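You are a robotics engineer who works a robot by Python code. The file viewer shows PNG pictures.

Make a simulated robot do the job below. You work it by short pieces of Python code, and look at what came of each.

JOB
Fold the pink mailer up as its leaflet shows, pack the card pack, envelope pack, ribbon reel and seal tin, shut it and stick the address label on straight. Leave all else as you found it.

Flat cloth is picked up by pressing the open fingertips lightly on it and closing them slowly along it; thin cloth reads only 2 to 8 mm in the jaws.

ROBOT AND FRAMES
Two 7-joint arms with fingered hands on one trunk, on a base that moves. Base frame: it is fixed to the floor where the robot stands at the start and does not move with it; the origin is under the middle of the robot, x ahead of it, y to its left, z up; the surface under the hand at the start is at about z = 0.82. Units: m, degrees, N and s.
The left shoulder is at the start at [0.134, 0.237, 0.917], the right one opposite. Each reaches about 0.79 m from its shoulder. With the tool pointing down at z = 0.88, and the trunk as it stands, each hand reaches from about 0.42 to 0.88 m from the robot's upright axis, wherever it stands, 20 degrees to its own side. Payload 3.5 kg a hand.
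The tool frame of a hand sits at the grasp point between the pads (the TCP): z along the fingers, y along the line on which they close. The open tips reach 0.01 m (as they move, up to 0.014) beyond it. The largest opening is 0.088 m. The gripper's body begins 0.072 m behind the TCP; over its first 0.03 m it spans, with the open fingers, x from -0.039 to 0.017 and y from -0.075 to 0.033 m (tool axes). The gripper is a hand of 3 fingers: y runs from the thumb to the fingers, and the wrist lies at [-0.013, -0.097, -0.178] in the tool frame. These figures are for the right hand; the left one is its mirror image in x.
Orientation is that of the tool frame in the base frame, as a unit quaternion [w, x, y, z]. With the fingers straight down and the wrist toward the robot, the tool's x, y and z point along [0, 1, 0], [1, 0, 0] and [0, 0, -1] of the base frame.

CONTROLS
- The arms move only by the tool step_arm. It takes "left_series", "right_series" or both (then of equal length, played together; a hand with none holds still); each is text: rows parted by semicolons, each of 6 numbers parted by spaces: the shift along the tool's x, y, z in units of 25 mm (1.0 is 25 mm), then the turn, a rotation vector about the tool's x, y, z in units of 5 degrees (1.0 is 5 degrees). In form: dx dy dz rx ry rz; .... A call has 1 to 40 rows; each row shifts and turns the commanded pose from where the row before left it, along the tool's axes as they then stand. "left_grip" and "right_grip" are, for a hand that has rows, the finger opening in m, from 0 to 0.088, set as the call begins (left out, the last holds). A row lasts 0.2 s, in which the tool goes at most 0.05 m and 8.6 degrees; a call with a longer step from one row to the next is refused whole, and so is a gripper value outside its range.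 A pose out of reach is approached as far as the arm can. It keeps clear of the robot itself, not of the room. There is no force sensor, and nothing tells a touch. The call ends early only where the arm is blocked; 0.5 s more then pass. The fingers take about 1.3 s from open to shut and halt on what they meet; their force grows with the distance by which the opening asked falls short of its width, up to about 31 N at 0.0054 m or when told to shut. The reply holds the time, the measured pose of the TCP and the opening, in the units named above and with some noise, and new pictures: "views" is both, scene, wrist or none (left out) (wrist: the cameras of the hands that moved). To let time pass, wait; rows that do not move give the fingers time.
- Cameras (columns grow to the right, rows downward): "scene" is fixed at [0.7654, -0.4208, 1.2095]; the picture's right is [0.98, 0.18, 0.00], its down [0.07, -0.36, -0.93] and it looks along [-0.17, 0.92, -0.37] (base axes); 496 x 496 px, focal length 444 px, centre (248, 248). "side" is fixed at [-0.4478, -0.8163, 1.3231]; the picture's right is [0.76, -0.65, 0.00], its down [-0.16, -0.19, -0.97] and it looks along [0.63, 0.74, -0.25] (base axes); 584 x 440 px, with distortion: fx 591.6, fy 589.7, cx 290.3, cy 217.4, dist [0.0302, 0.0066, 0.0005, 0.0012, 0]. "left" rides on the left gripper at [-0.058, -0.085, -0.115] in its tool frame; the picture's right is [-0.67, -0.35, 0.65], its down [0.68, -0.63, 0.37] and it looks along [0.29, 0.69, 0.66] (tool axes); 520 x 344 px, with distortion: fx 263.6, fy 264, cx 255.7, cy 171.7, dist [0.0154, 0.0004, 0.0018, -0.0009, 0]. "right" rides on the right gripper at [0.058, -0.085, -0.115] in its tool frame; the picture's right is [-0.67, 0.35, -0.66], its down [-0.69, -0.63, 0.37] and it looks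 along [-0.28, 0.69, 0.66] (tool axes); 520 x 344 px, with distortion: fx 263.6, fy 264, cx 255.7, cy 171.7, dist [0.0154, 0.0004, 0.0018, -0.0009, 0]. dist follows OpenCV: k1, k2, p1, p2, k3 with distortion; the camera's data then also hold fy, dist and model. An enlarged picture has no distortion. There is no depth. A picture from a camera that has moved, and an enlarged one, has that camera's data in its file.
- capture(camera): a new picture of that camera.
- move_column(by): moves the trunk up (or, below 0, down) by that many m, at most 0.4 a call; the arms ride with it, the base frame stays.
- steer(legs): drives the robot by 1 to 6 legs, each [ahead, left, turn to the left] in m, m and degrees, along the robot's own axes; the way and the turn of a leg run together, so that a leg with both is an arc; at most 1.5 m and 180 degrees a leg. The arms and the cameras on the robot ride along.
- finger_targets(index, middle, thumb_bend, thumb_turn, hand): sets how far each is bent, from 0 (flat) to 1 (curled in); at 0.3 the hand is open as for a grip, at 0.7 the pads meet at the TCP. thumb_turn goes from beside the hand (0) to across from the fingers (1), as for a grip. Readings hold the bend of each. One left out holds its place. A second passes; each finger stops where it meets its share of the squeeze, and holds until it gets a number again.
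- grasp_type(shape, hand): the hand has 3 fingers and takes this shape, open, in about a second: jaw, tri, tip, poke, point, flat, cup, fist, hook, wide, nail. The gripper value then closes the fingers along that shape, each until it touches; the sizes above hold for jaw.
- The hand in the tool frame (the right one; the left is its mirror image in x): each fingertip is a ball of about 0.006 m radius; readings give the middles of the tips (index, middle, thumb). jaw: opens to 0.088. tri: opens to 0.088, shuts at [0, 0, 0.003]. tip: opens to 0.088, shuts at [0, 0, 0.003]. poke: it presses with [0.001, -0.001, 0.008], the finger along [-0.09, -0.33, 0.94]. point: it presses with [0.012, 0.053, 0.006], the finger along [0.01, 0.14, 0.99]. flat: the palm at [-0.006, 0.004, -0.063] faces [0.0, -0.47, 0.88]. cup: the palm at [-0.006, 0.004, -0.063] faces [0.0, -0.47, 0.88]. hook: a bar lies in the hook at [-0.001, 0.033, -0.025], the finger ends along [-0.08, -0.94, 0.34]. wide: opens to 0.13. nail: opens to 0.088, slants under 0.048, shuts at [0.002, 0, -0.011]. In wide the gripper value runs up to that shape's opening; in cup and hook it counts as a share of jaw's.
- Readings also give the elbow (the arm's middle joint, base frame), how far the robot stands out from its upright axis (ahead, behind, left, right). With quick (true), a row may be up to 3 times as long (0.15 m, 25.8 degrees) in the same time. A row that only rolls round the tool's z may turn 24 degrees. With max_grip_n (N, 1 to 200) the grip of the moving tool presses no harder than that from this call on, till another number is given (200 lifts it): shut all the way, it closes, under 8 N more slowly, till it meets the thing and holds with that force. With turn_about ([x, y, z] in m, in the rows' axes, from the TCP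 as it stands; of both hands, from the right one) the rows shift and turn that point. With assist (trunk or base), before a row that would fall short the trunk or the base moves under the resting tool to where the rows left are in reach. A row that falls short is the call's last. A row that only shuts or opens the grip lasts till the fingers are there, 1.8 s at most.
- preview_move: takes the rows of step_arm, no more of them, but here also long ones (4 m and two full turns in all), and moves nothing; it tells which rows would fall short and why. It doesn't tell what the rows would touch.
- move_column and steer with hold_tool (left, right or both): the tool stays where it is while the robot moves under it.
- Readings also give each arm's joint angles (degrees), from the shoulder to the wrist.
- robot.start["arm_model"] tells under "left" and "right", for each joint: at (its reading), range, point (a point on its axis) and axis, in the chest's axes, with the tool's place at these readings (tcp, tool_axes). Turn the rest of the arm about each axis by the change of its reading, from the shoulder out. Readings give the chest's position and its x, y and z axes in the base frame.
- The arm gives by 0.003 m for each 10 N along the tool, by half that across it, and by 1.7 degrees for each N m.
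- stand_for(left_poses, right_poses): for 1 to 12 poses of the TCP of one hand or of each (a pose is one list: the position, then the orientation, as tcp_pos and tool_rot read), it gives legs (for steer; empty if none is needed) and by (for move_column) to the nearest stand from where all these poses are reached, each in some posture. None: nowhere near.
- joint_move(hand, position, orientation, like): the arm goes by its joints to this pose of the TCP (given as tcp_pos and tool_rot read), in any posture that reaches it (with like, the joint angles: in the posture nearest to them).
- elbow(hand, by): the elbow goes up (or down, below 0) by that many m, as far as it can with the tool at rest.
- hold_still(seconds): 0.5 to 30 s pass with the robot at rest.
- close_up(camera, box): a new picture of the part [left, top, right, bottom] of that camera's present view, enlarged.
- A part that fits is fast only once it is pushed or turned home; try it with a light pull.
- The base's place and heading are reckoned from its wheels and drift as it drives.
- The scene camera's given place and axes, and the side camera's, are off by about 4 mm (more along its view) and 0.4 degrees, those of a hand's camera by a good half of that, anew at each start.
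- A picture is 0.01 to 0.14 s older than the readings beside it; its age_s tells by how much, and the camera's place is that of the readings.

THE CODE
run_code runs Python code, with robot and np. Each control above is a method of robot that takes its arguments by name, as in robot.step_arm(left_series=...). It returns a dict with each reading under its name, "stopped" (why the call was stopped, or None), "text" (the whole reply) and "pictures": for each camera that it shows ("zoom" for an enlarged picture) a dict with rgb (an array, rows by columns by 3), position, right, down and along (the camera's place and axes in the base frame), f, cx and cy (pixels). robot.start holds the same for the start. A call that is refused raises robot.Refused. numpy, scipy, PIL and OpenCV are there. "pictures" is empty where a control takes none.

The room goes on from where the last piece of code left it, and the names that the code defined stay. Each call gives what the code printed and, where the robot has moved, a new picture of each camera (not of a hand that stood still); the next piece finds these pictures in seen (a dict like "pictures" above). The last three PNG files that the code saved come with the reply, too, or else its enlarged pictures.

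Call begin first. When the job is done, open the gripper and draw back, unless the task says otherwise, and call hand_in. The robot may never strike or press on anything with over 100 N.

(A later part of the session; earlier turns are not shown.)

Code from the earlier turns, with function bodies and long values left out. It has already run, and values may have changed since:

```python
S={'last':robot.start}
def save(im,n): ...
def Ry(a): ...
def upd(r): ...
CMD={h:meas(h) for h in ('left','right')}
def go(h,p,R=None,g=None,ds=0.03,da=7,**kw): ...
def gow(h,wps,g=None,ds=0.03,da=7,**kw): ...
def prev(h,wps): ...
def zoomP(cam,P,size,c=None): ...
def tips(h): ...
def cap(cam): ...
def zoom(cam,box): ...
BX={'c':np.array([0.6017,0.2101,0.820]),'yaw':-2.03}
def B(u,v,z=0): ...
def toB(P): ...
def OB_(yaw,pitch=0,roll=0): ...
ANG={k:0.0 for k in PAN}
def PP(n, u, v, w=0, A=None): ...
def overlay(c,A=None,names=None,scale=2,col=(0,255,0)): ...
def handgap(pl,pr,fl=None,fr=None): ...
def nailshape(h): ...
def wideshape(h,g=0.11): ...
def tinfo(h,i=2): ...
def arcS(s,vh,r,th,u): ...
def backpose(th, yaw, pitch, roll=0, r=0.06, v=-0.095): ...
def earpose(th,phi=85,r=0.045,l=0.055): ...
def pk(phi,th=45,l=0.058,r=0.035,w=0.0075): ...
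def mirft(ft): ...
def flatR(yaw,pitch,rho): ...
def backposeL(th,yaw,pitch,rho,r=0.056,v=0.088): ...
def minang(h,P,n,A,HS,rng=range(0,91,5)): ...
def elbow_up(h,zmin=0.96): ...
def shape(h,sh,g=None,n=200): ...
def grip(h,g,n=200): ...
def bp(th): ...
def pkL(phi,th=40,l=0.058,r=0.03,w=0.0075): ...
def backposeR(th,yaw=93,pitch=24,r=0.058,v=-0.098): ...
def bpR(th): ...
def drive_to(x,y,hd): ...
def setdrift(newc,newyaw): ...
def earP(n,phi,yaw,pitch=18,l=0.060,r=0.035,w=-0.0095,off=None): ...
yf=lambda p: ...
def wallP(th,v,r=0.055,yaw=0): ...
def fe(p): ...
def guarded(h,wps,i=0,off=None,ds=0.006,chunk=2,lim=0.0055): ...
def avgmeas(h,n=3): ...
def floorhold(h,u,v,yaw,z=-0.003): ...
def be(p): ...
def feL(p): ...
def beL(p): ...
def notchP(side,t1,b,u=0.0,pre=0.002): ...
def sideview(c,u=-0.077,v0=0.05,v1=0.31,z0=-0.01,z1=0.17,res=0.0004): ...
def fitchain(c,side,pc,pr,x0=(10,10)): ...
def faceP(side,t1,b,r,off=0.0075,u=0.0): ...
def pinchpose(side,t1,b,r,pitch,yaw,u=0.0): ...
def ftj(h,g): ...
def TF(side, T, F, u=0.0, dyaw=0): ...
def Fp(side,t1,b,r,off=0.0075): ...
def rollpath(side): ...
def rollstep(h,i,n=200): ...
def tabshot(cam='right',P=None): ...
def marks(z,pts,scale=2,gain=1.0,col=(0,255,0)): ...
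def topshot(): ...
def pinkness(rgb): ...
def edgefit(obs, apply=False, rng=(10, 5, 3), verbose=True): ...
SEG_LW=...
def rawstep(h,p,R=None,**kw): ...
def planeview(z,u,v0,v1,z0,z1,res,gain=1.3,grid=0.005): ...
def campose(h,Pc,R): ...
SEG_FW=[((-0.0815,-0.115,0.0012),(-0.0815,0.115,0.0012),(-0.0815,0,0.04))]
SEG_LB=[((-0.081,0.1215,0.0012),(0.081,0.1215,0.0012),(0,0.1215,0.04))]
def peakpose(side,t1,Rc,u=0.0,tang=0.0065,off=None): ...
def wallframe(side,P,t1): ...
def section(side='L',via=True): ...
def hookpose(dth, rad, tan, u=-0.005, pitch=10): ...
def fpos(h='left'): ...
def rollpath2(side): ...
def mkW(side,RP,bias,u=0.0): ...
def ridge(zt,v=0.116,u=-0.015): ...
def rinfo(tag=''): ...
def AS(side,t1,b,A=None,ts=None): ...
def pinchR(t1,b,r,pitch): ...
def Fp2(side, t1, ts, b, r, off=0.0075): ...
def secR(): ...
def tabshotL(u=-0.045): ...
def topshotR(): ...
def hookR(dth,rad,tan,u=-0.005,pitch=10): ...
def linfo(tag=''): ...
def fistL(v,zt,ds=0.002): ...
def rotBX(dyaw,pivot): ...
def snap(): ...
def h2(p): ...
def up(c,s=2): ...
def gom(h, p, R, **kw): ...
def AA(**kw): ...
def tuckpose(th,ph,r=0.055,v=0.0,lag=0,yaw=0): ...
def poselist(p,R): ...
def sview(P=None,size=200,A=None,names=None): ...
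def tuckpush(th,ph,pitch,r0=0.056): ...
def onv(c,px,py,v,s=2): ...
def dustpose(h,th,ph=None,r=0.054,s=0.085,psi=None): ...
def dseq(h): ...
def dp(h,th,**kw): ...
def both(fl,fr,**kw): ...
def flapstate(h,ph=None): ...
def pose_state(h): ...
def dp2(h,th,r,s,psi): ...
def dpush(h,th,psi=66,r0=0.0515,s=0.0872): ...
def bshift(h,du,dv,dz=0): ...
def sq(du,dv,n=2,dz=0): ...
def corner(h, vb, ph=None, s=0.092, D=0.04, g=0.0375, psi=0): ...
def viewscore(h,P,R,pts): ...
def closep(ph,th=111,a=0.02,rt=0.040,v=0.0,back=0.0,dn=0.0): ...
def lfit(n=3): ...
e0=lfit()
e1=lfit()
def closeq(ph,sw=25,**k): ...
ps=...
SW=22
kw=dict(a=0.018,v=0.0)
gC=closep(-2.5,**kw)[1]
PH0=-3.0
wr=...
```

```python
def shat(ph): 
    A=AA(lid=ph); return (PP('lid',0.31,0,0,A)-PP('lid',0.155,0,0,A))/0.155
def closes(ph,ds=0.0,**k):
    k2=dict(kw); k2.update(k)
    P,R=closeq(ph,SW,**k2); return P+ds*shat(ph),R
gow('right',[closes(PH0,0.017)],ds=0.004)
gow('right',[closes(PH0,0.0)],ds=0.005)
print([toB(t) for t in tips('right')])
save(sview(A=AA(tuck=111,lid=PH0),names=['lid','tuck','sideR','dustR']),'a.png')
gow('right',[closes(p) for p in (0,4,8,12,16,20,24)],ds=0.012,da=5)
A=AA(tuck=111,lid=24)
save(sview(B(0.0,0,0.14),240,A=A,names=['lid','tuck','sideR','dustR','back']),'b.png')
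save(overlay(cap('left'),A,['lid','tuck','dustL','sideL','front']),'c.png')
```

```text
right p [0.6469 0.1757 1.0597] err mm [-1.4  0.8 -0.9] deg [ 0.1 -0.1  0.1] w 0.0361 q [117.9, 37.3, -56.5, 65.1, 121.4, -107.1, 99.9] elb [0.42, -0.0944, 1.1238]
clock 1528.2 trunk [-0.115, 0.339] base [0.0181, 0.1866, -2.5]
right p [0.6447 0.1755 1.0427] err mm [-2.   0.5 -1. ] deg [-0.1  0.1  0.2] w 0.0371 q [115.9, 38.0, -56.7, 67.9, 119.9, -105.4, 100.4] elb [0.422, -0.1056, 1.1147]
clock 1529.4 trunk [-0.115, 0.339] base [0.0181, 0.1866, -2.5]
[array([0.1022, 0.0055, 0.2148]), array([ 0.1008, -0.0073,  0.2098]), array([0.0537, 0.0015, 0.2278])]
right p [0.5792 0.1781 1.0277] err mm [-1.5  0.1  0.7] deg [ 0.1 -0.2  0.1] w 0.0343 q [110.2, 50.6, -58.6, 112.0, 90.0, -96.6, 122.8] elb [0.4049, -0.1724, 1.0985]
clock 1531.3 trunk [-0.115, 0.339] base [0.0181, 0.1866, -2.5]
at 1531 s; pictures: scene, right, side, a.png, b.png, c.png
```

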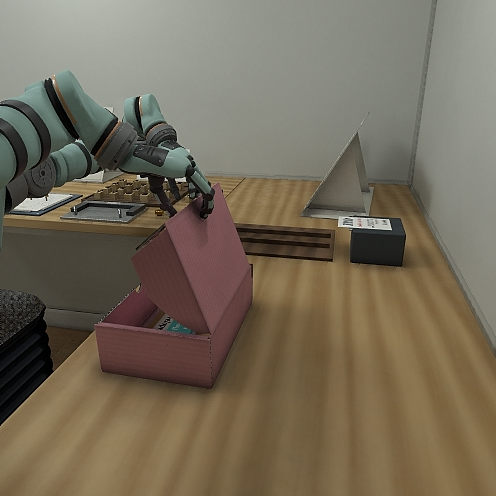

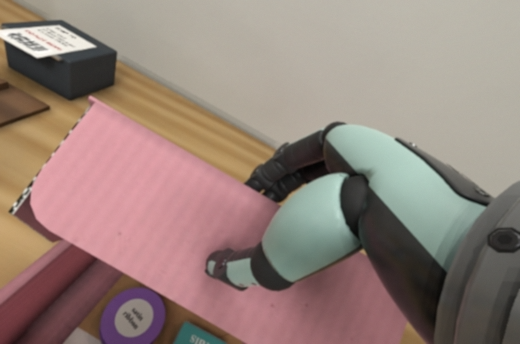

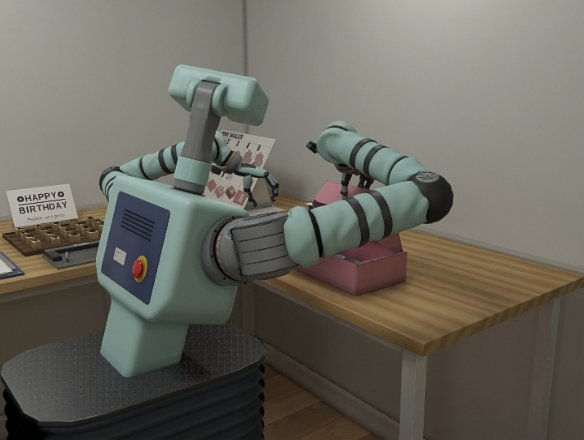

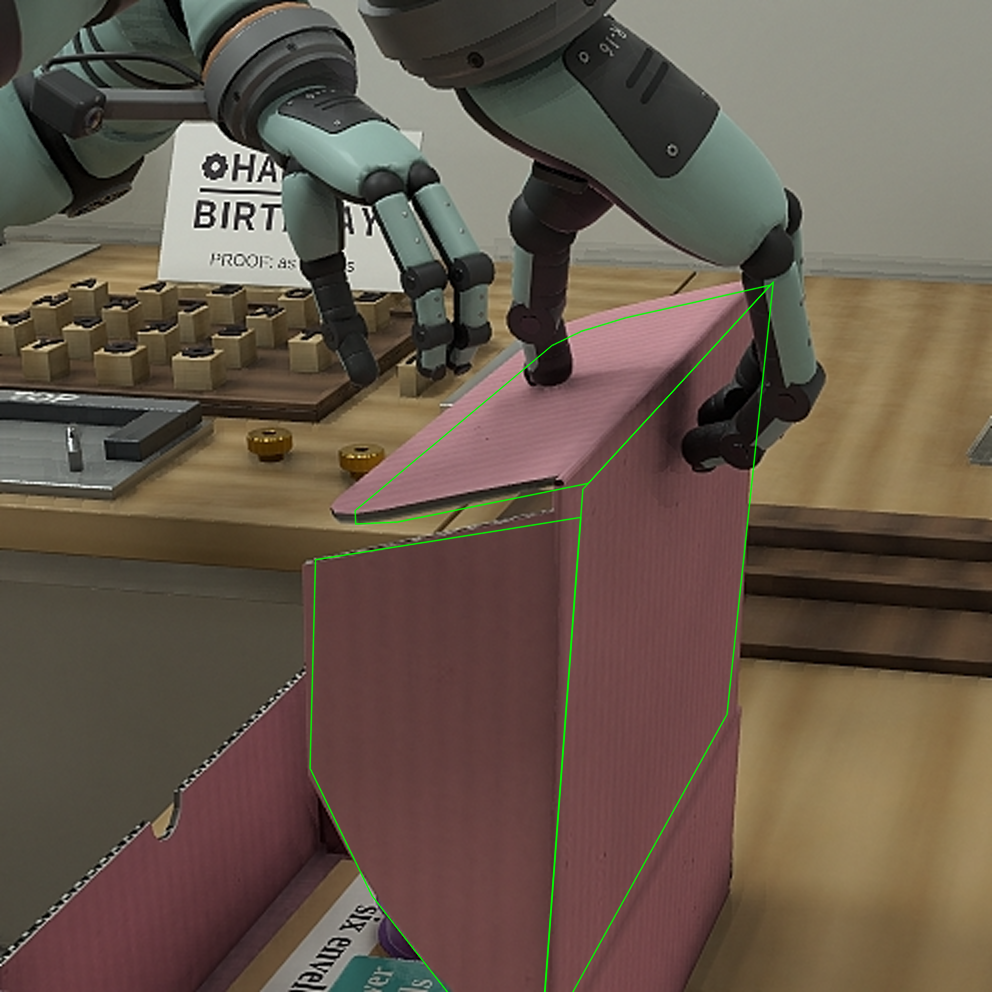

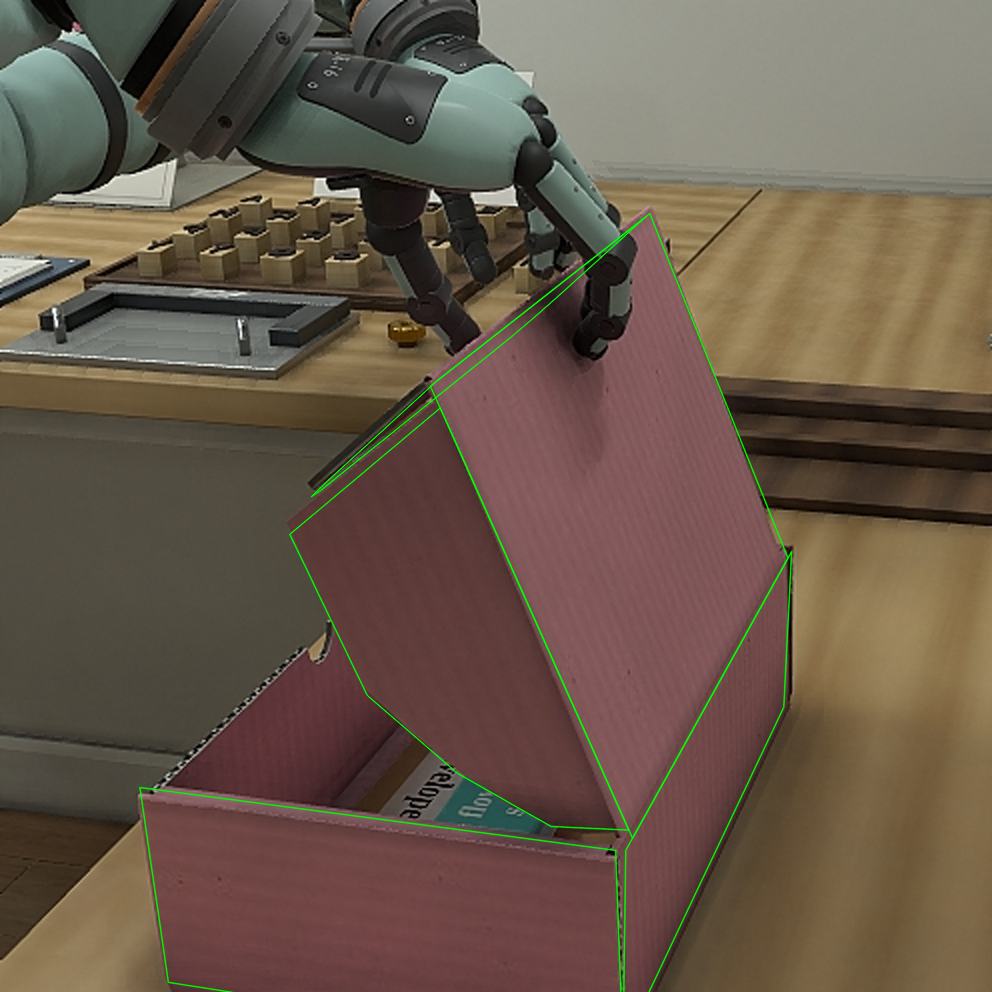

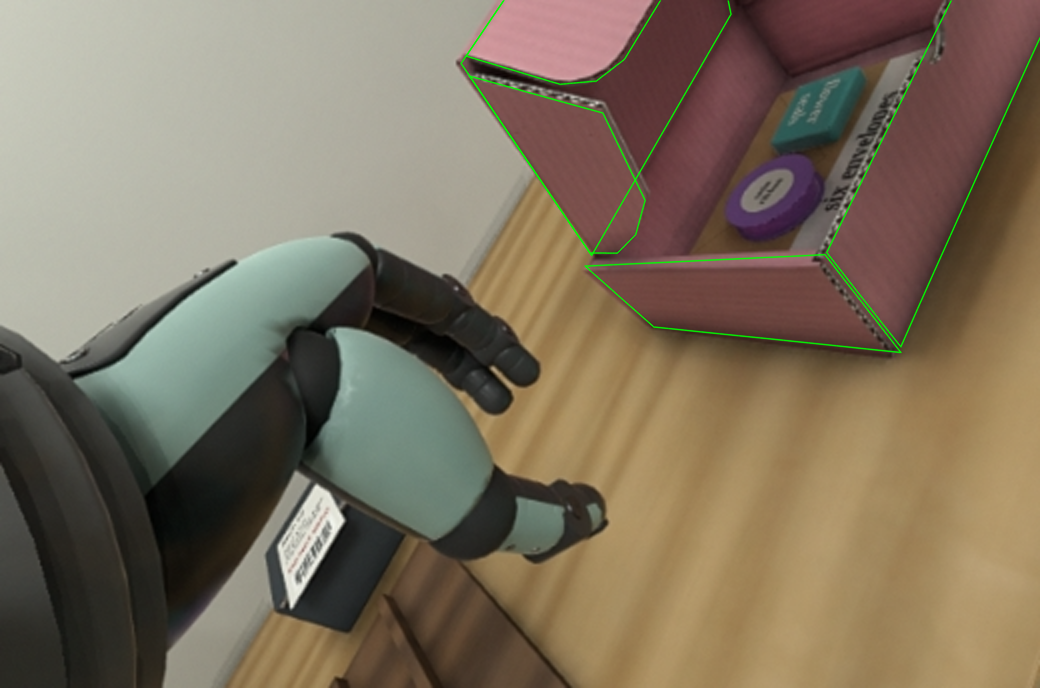

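```python
gow('right',[closes(p) for p in (28,32,36,40,44)],ds=0.010,da=5)
A=AA(tuck=109,lid=44)
save(np.hstack([sview(B(0.0,0,0.12),240,A=A,names=['tuck','sideR','back'])]),'a.png')
c44=cap('left')
gow('right',[closes(p) for p in (48,52,56,59)],ds=0.010,da=5)
A=AA(tuck=109,lid=59)
save(sview(B(0.0,0,0.10),240,A=A,names=['lid','tuck','sideR','back']),'b.png')
zl=zoom('left',[260,0,520,172])
save(np.vstack([up(c44),up(zl)]),'c.png')
```

```text
right p [0.5385 0.1807 0.9968] err mm [-2.2  0.8  0.8] deg [ 0.2 -0.3  0.2] w 0.0356 q [104.8, 50.4, -64.9, 132.8, 65.3, -107.1, 141.2] elb [0.4069, -0.1772, 1.073]
clock 1533.8 trunk [-0.115, 0.339] base [0.0181, 0.1866, -2.5]
right p [0.5171 0.1812 0.9639] err mm [-2.   0.3 -0.8] deg [ 0.  -0.1  0.2] w 0.0344 q [97.1, 45.5, -74.0, 140.3, 43.7, -120.8, 148.9] elb [0.4144, -0.1642, 1.0197]
clock 1535.7 trunk [-0.115, 0.339] base [0.0181, 0.1866, -2.5]
at 1536 s; pictures: scene, right, side, a.png, b.png, c.png
```

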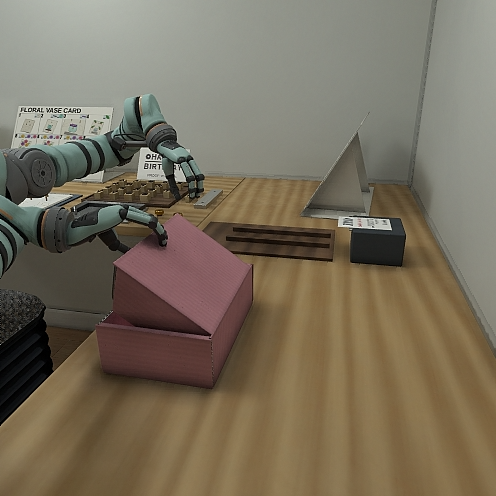

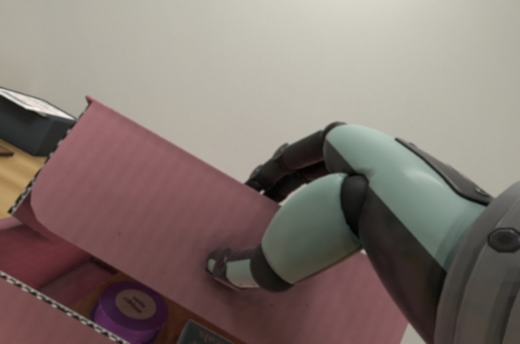

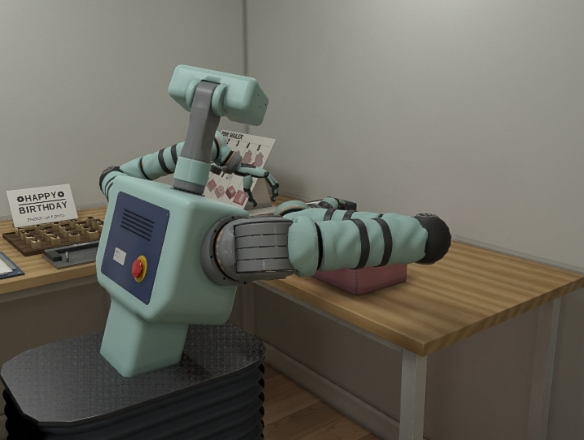

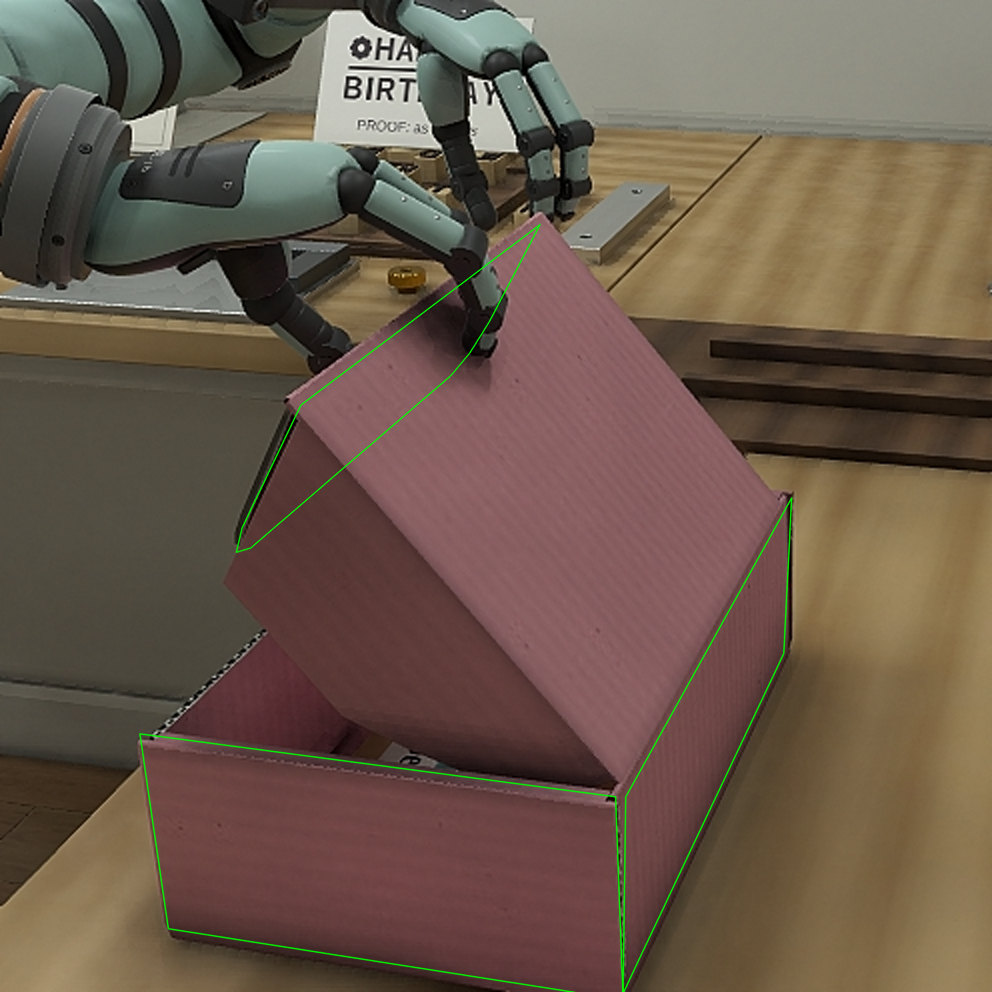

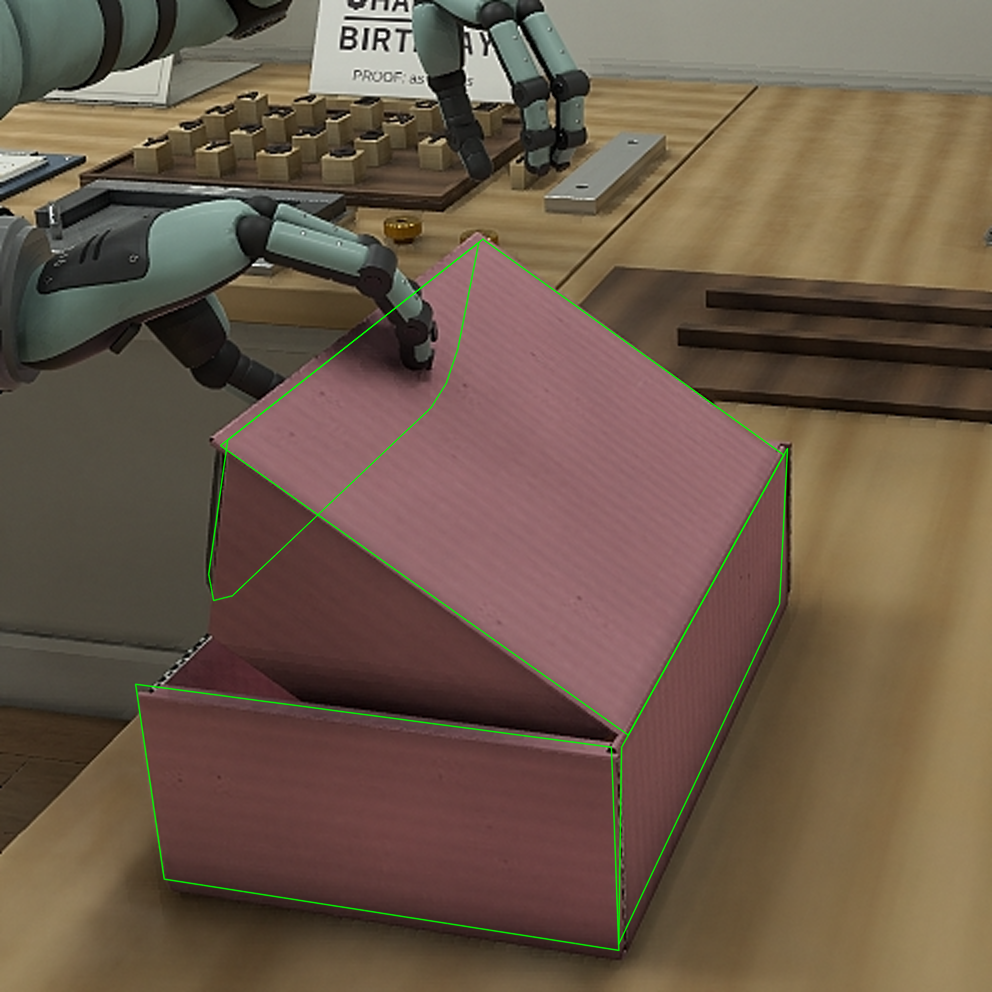

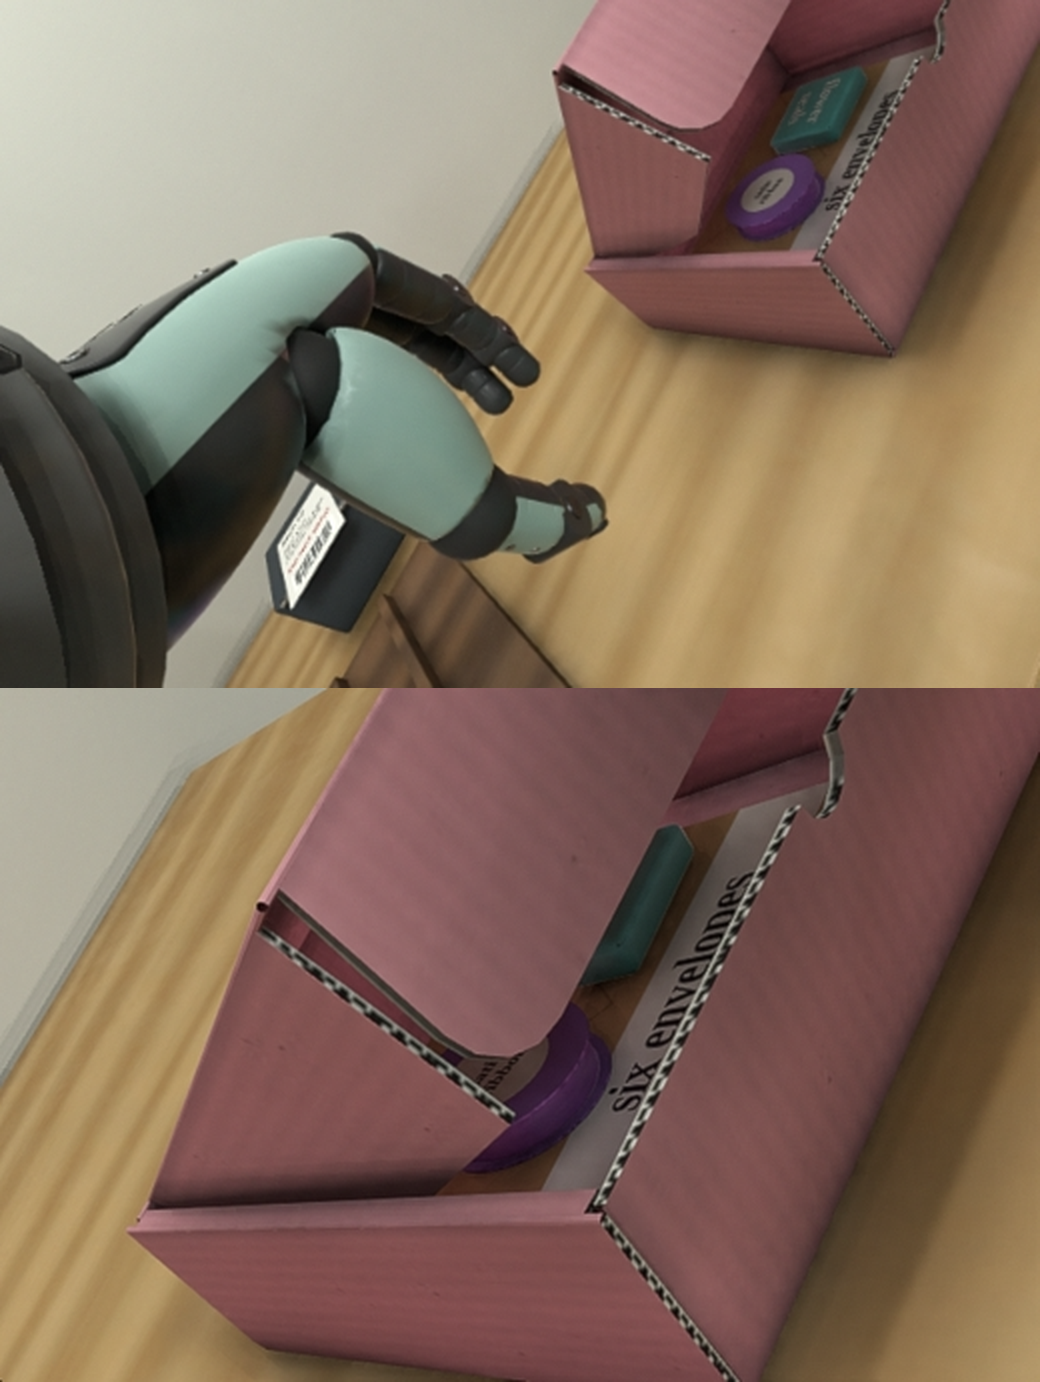

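```python
prev('right',[closes(p) for p in (62,66,70,73)])
gow('right',[closes(p) for p in (62,65,67)],ds=0.008,da=5)
zl1=zoom('left',[260,0,520,172])
save(up(zl1),'a.png')
save(up(cap('right')),'b.png')
save(sview(B(-0.02,0,0.09),200,A=AA(tuck=109,lid=67),names=['tuck']),'c.png')
```

```text
every row is in reach
right fingertips at the last pose, as now bent (base frame): [[0.519, 0.186, 0.95], [0.523, 0.174, 0.947], [0.495, 0.183, 0.909]]
right p [0.509  0.1805 0.946 ] err mm [-2.  -0.8 -0. ] deg [0.1 0.  0.4] w 0.0353 q [91.8, 42.8, -80.0, 140.8, 28.7, -124.6, 148.8] elb [0.4117, -0.1615, 0.9833]
clock 1536.8 trunk [-0.115, 0.339] base [0.0181, 0.1866, -2.5]
at 1537 s; pictures: scene, right, side, a.png, b.png, c.png
```

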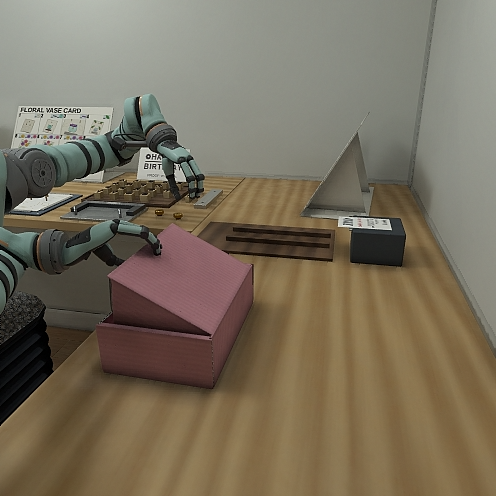

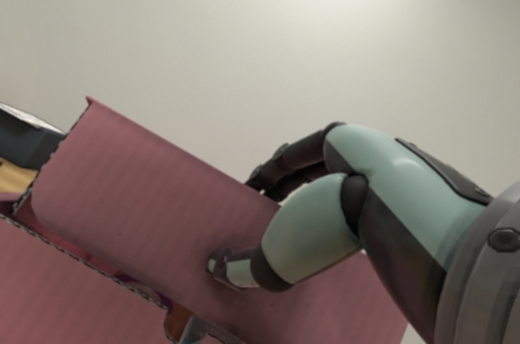

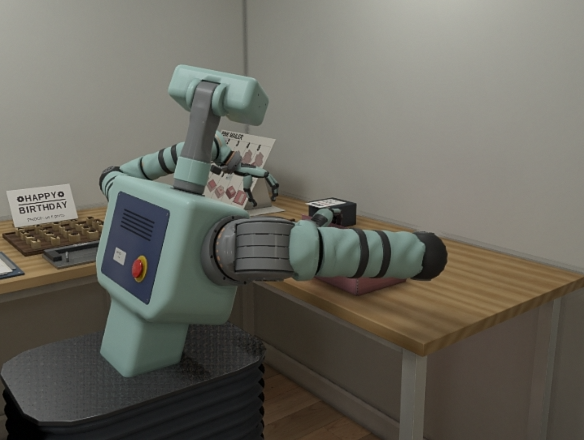

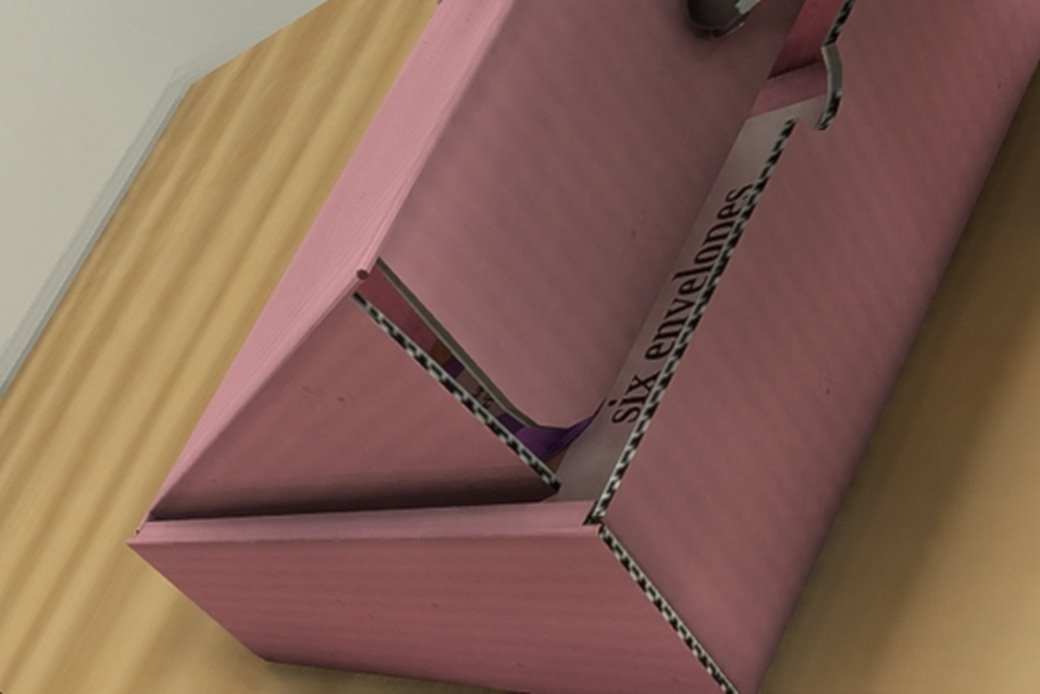

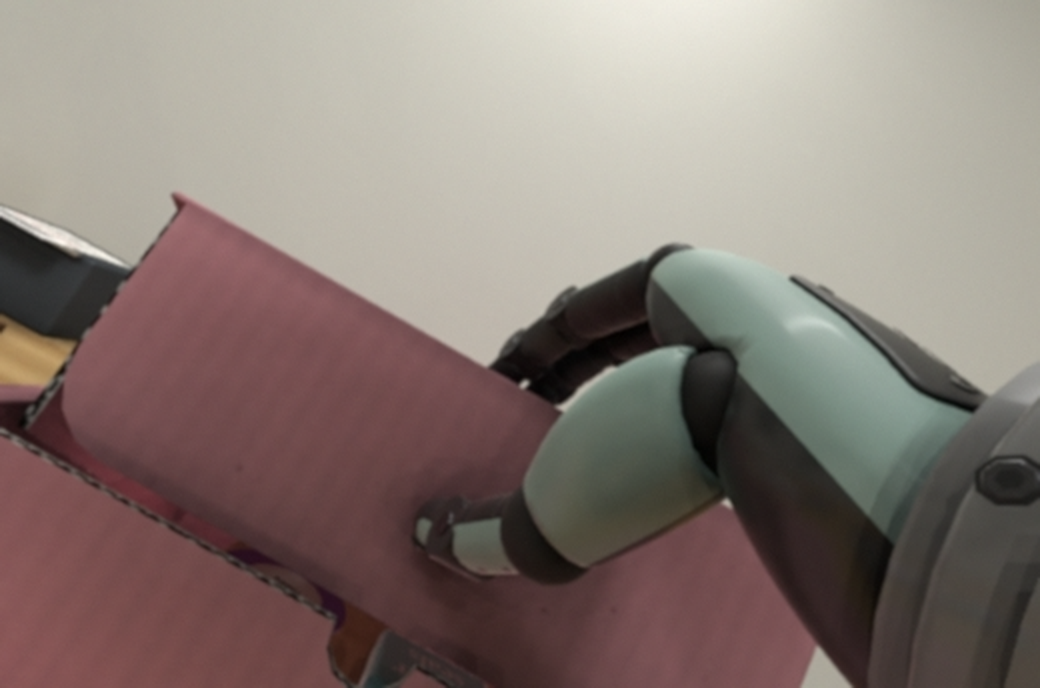

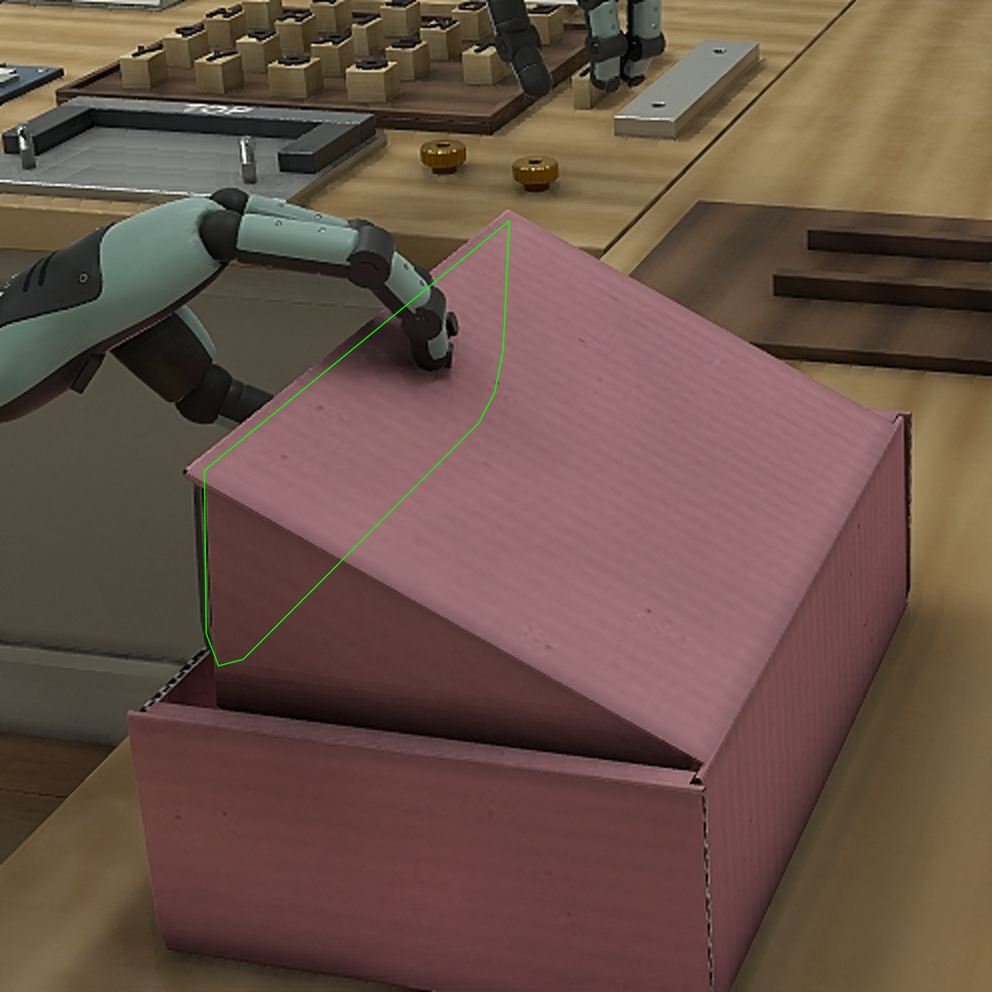

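```python
gow('right',[closes(p) for p in (69,71,73,74.5)],ds=0.006,da=5)
print([toB(t) for t in tips('right')])
zl1=zoom('left',[260,0,520,172])
save(up(zl1),'a.png')
save(up(cap('right')),'b.png')
save(sview(B(-0.02,0,0.09),200,A=AA(tuck=109,lid=74.5),names=['tuck']),'c.png')
```

```text
right p [0.5034 0.1813 0.9279] err mm [-2.5 -0.2  0.3] deg [0.1 0.1 0.4] w 0.0363 q [86.7, 40.7, -85.6, 138.7, 12.7, -124.7, 146.7] elb [0.4076, -0.1582, 0.9547]
clock 1538.2 trunk [-0.115, 0.339] base [0.0181, 0.1866, -2.5]
[array([-0.0496,  0.0055,  0.1282]), array([-0.0451, -0.0085,  0.1253]), array([-0.0732, -0.0002,  0.0852])]
at 1538 s; pictures: scene, right, side, a.png, b.png, c.png
```

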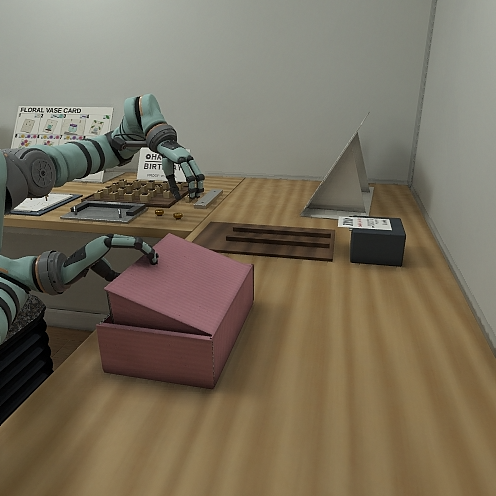

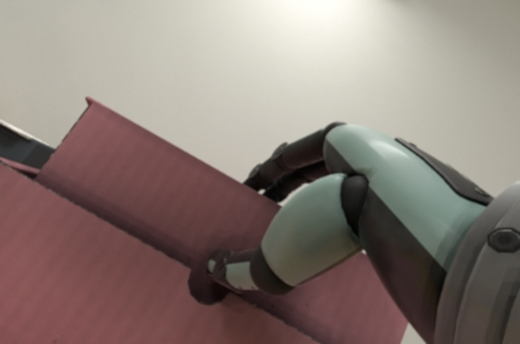

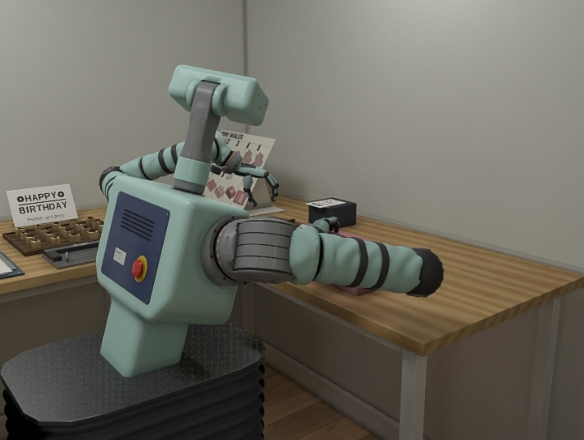

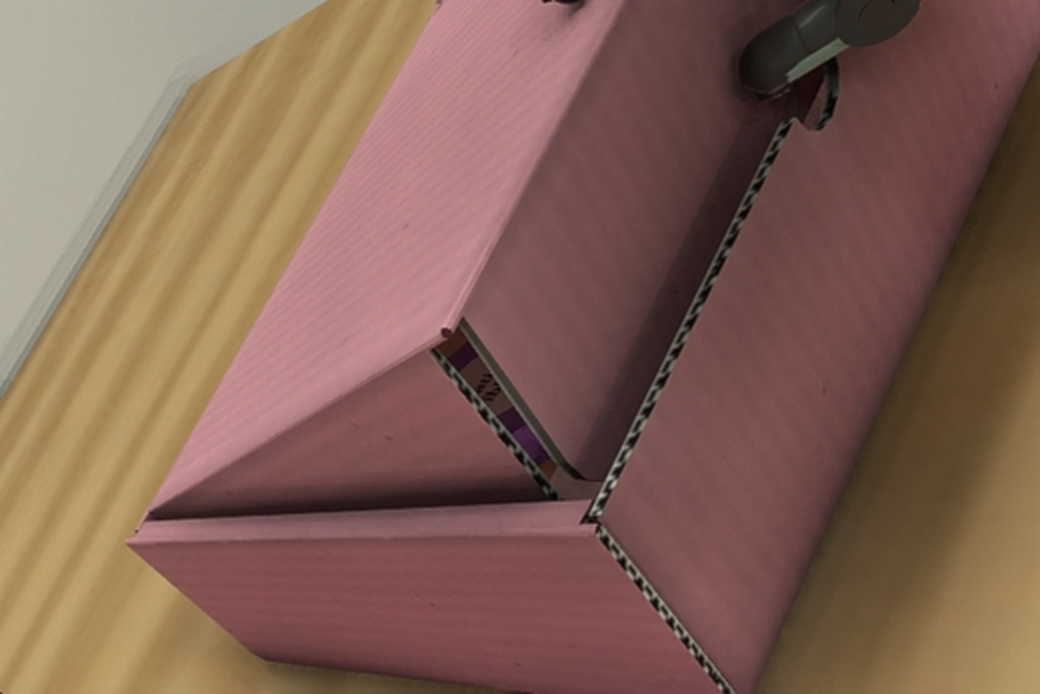

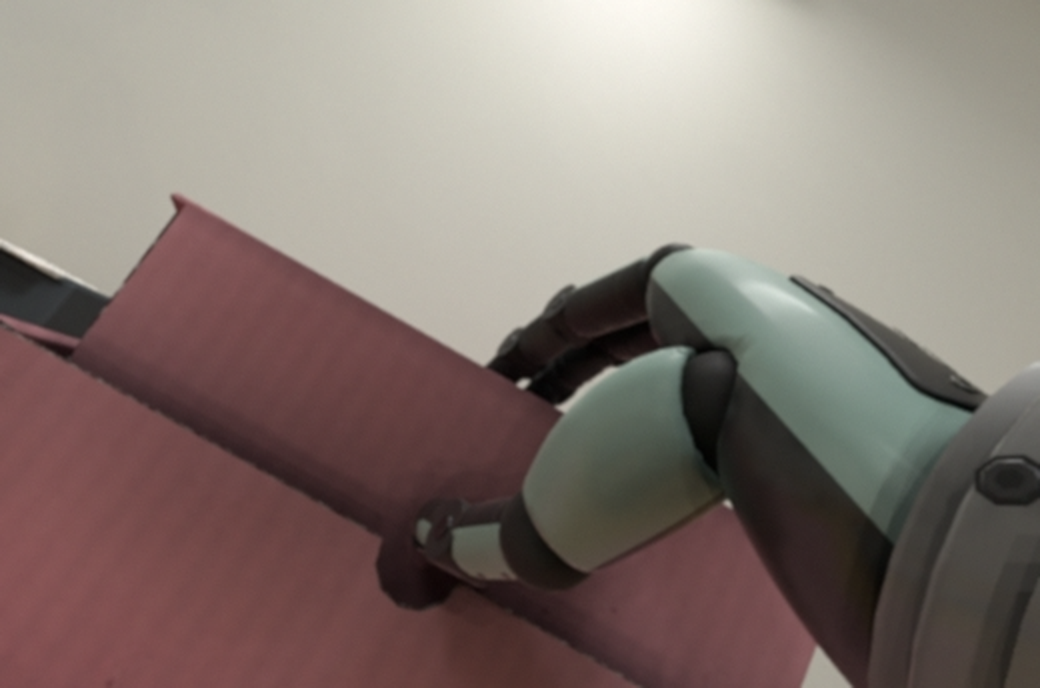

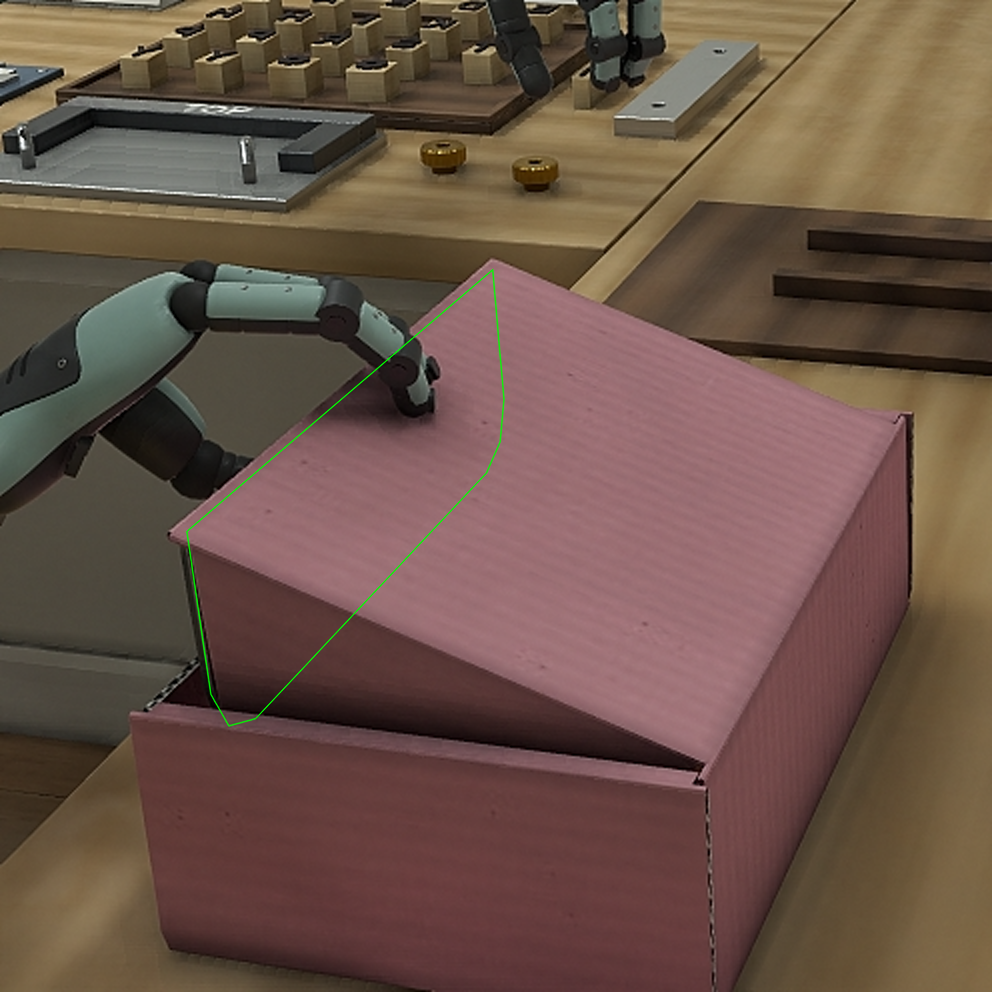

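```python
from scipy.spatial.transform import Rotation as Rot
oFm=(np.array(S['last']['right_fingertips'][0])+np.array(S['last']['right_fingertips'][1]))/2
P0,R0=CMD['right']; F0=P0+R0@oFm; vax=B(0,1,0)-B(0,0,0)
def lidpush(ph,dp,extra=0.0):
    # dp: pitch taken off (deg); the finger ball rides with the lid
    H=PP('lid',0.155,0,0,ANG)
    F=H+Rot.from_rotvec(-vax*np.radians(ph-74.5)).apply(F0-H)
    F=F-shat(ph)*0.006*np.radians(dp+(ph-74.5))+np.array([0,0,-extra])
    R=Rot.from_rotvec(vax*np.radians(dp)).as_matrix()@R0
    return F-R@oFm,R
for a in ((74.5,0),(74.5,35),(91,40)):
    P,R=lidpush(*a); print(toB(P+R@oFm),toB(P+R@np.array(S['last']['right_fingertips'][2])),np.round(R[:,2],2))
w=[lidpush(74.5+d/35*1.5,d) for d in (5,10,15,20,25,30,35)]
prev('right',w+[lidpush(84,38),lidpush(94,42)])
```

```text
[-0.0448 -0.0012  0.1265] [-0.0706  0.0002  0.085 ] [ 0.82  0.34 -0.47]
[-0.0414 -0.0012  0.1254] [-0.0863  0.0002  0.1061] [ 0.41  0.36 -0.84]
[-0.0474 -0.0012  0.0879] [-0.0939  0.0002  0.0727] [ 0.33  0.36 -0.87]
every row is in reach
right fingertips at the last pose, as now bent (base frame): [[0.517, 0.186, 0.903], [0.518, 0.173, 0.898], [0.471, 0.183, 0.887]]
at 1538 s; pictures: scene, side
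```

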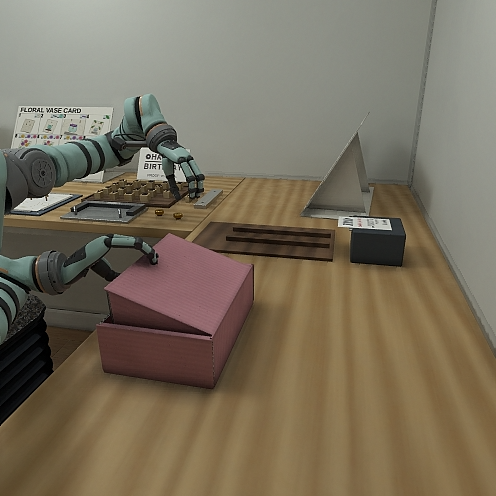

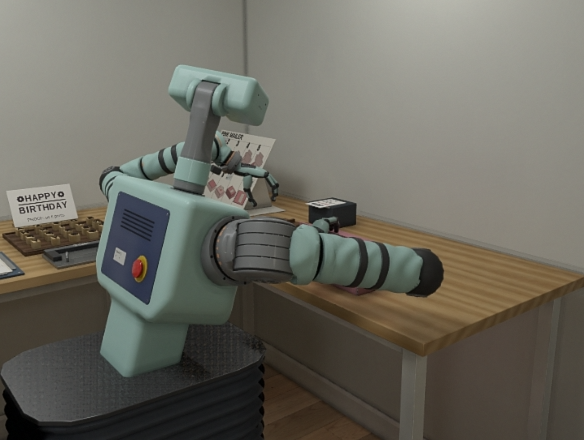

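```python
gow('right',w,ds=0.008,da=5)
r=robot.finger_targets(thumb_bend=0.35,hand='right'); upd(r)
print([toB(t) for t in tips('right')])
save(up(zoom('left',[260,0,520,172])),'a.png')
gow('right',[lidpush(p,35) for p in (78,80,82,84,86)],ds=0.006,da=5)
print([toB(t) for t in tips('right')])
save(up(zoom('left',[260,0,520,172])),'b.png')
save(up(zoomP('scene',B(-0.02,0,0.07),200)),'c.png')
```

```text
right p [0.4995 0.1805 0.9349] err mm [-0.7 -1.3 -0.1] deg [0.2 0.2 0.1] w 0.0347 q [88.0, 41.2, -58.0, 138.8, 65.7, -124.3, 145.0] elb [0.4133, -0.162, 0.9749]
clock 1540.1 trunk [-0.115, 0.339] base [0.0181, 0.1866, -2.5]
[array([-0.0446,  0.005 ,  0.1243]), array([-0.0418, -0.0078,  0.1183]), array([-0.1056, -0.0025,  0.0933])]
right p [0.4933 0.1822 0.9127] err mm [-2.2  0.2  0.3] deg [ 0.1 -0.1  0.1] w 0.0542 q [84.9, 40.4, -60.9, 139.6, 60.5, -124.1, 145.2] elb [0.4074, -0.1586, 0.9577]
clock 1542.5 trunk [-0.115, 0.339] base [0.0181, 0.1866, -2.5]
[array([-0.0503,  0.0059,  0.1022]), array([-0.0466, -0.0065,  0.0963]), array([-0.1113, -0.0015,  0.0711])]
at 1543 s; pictures: scene, right, side, a.png, b.png, c.png
```

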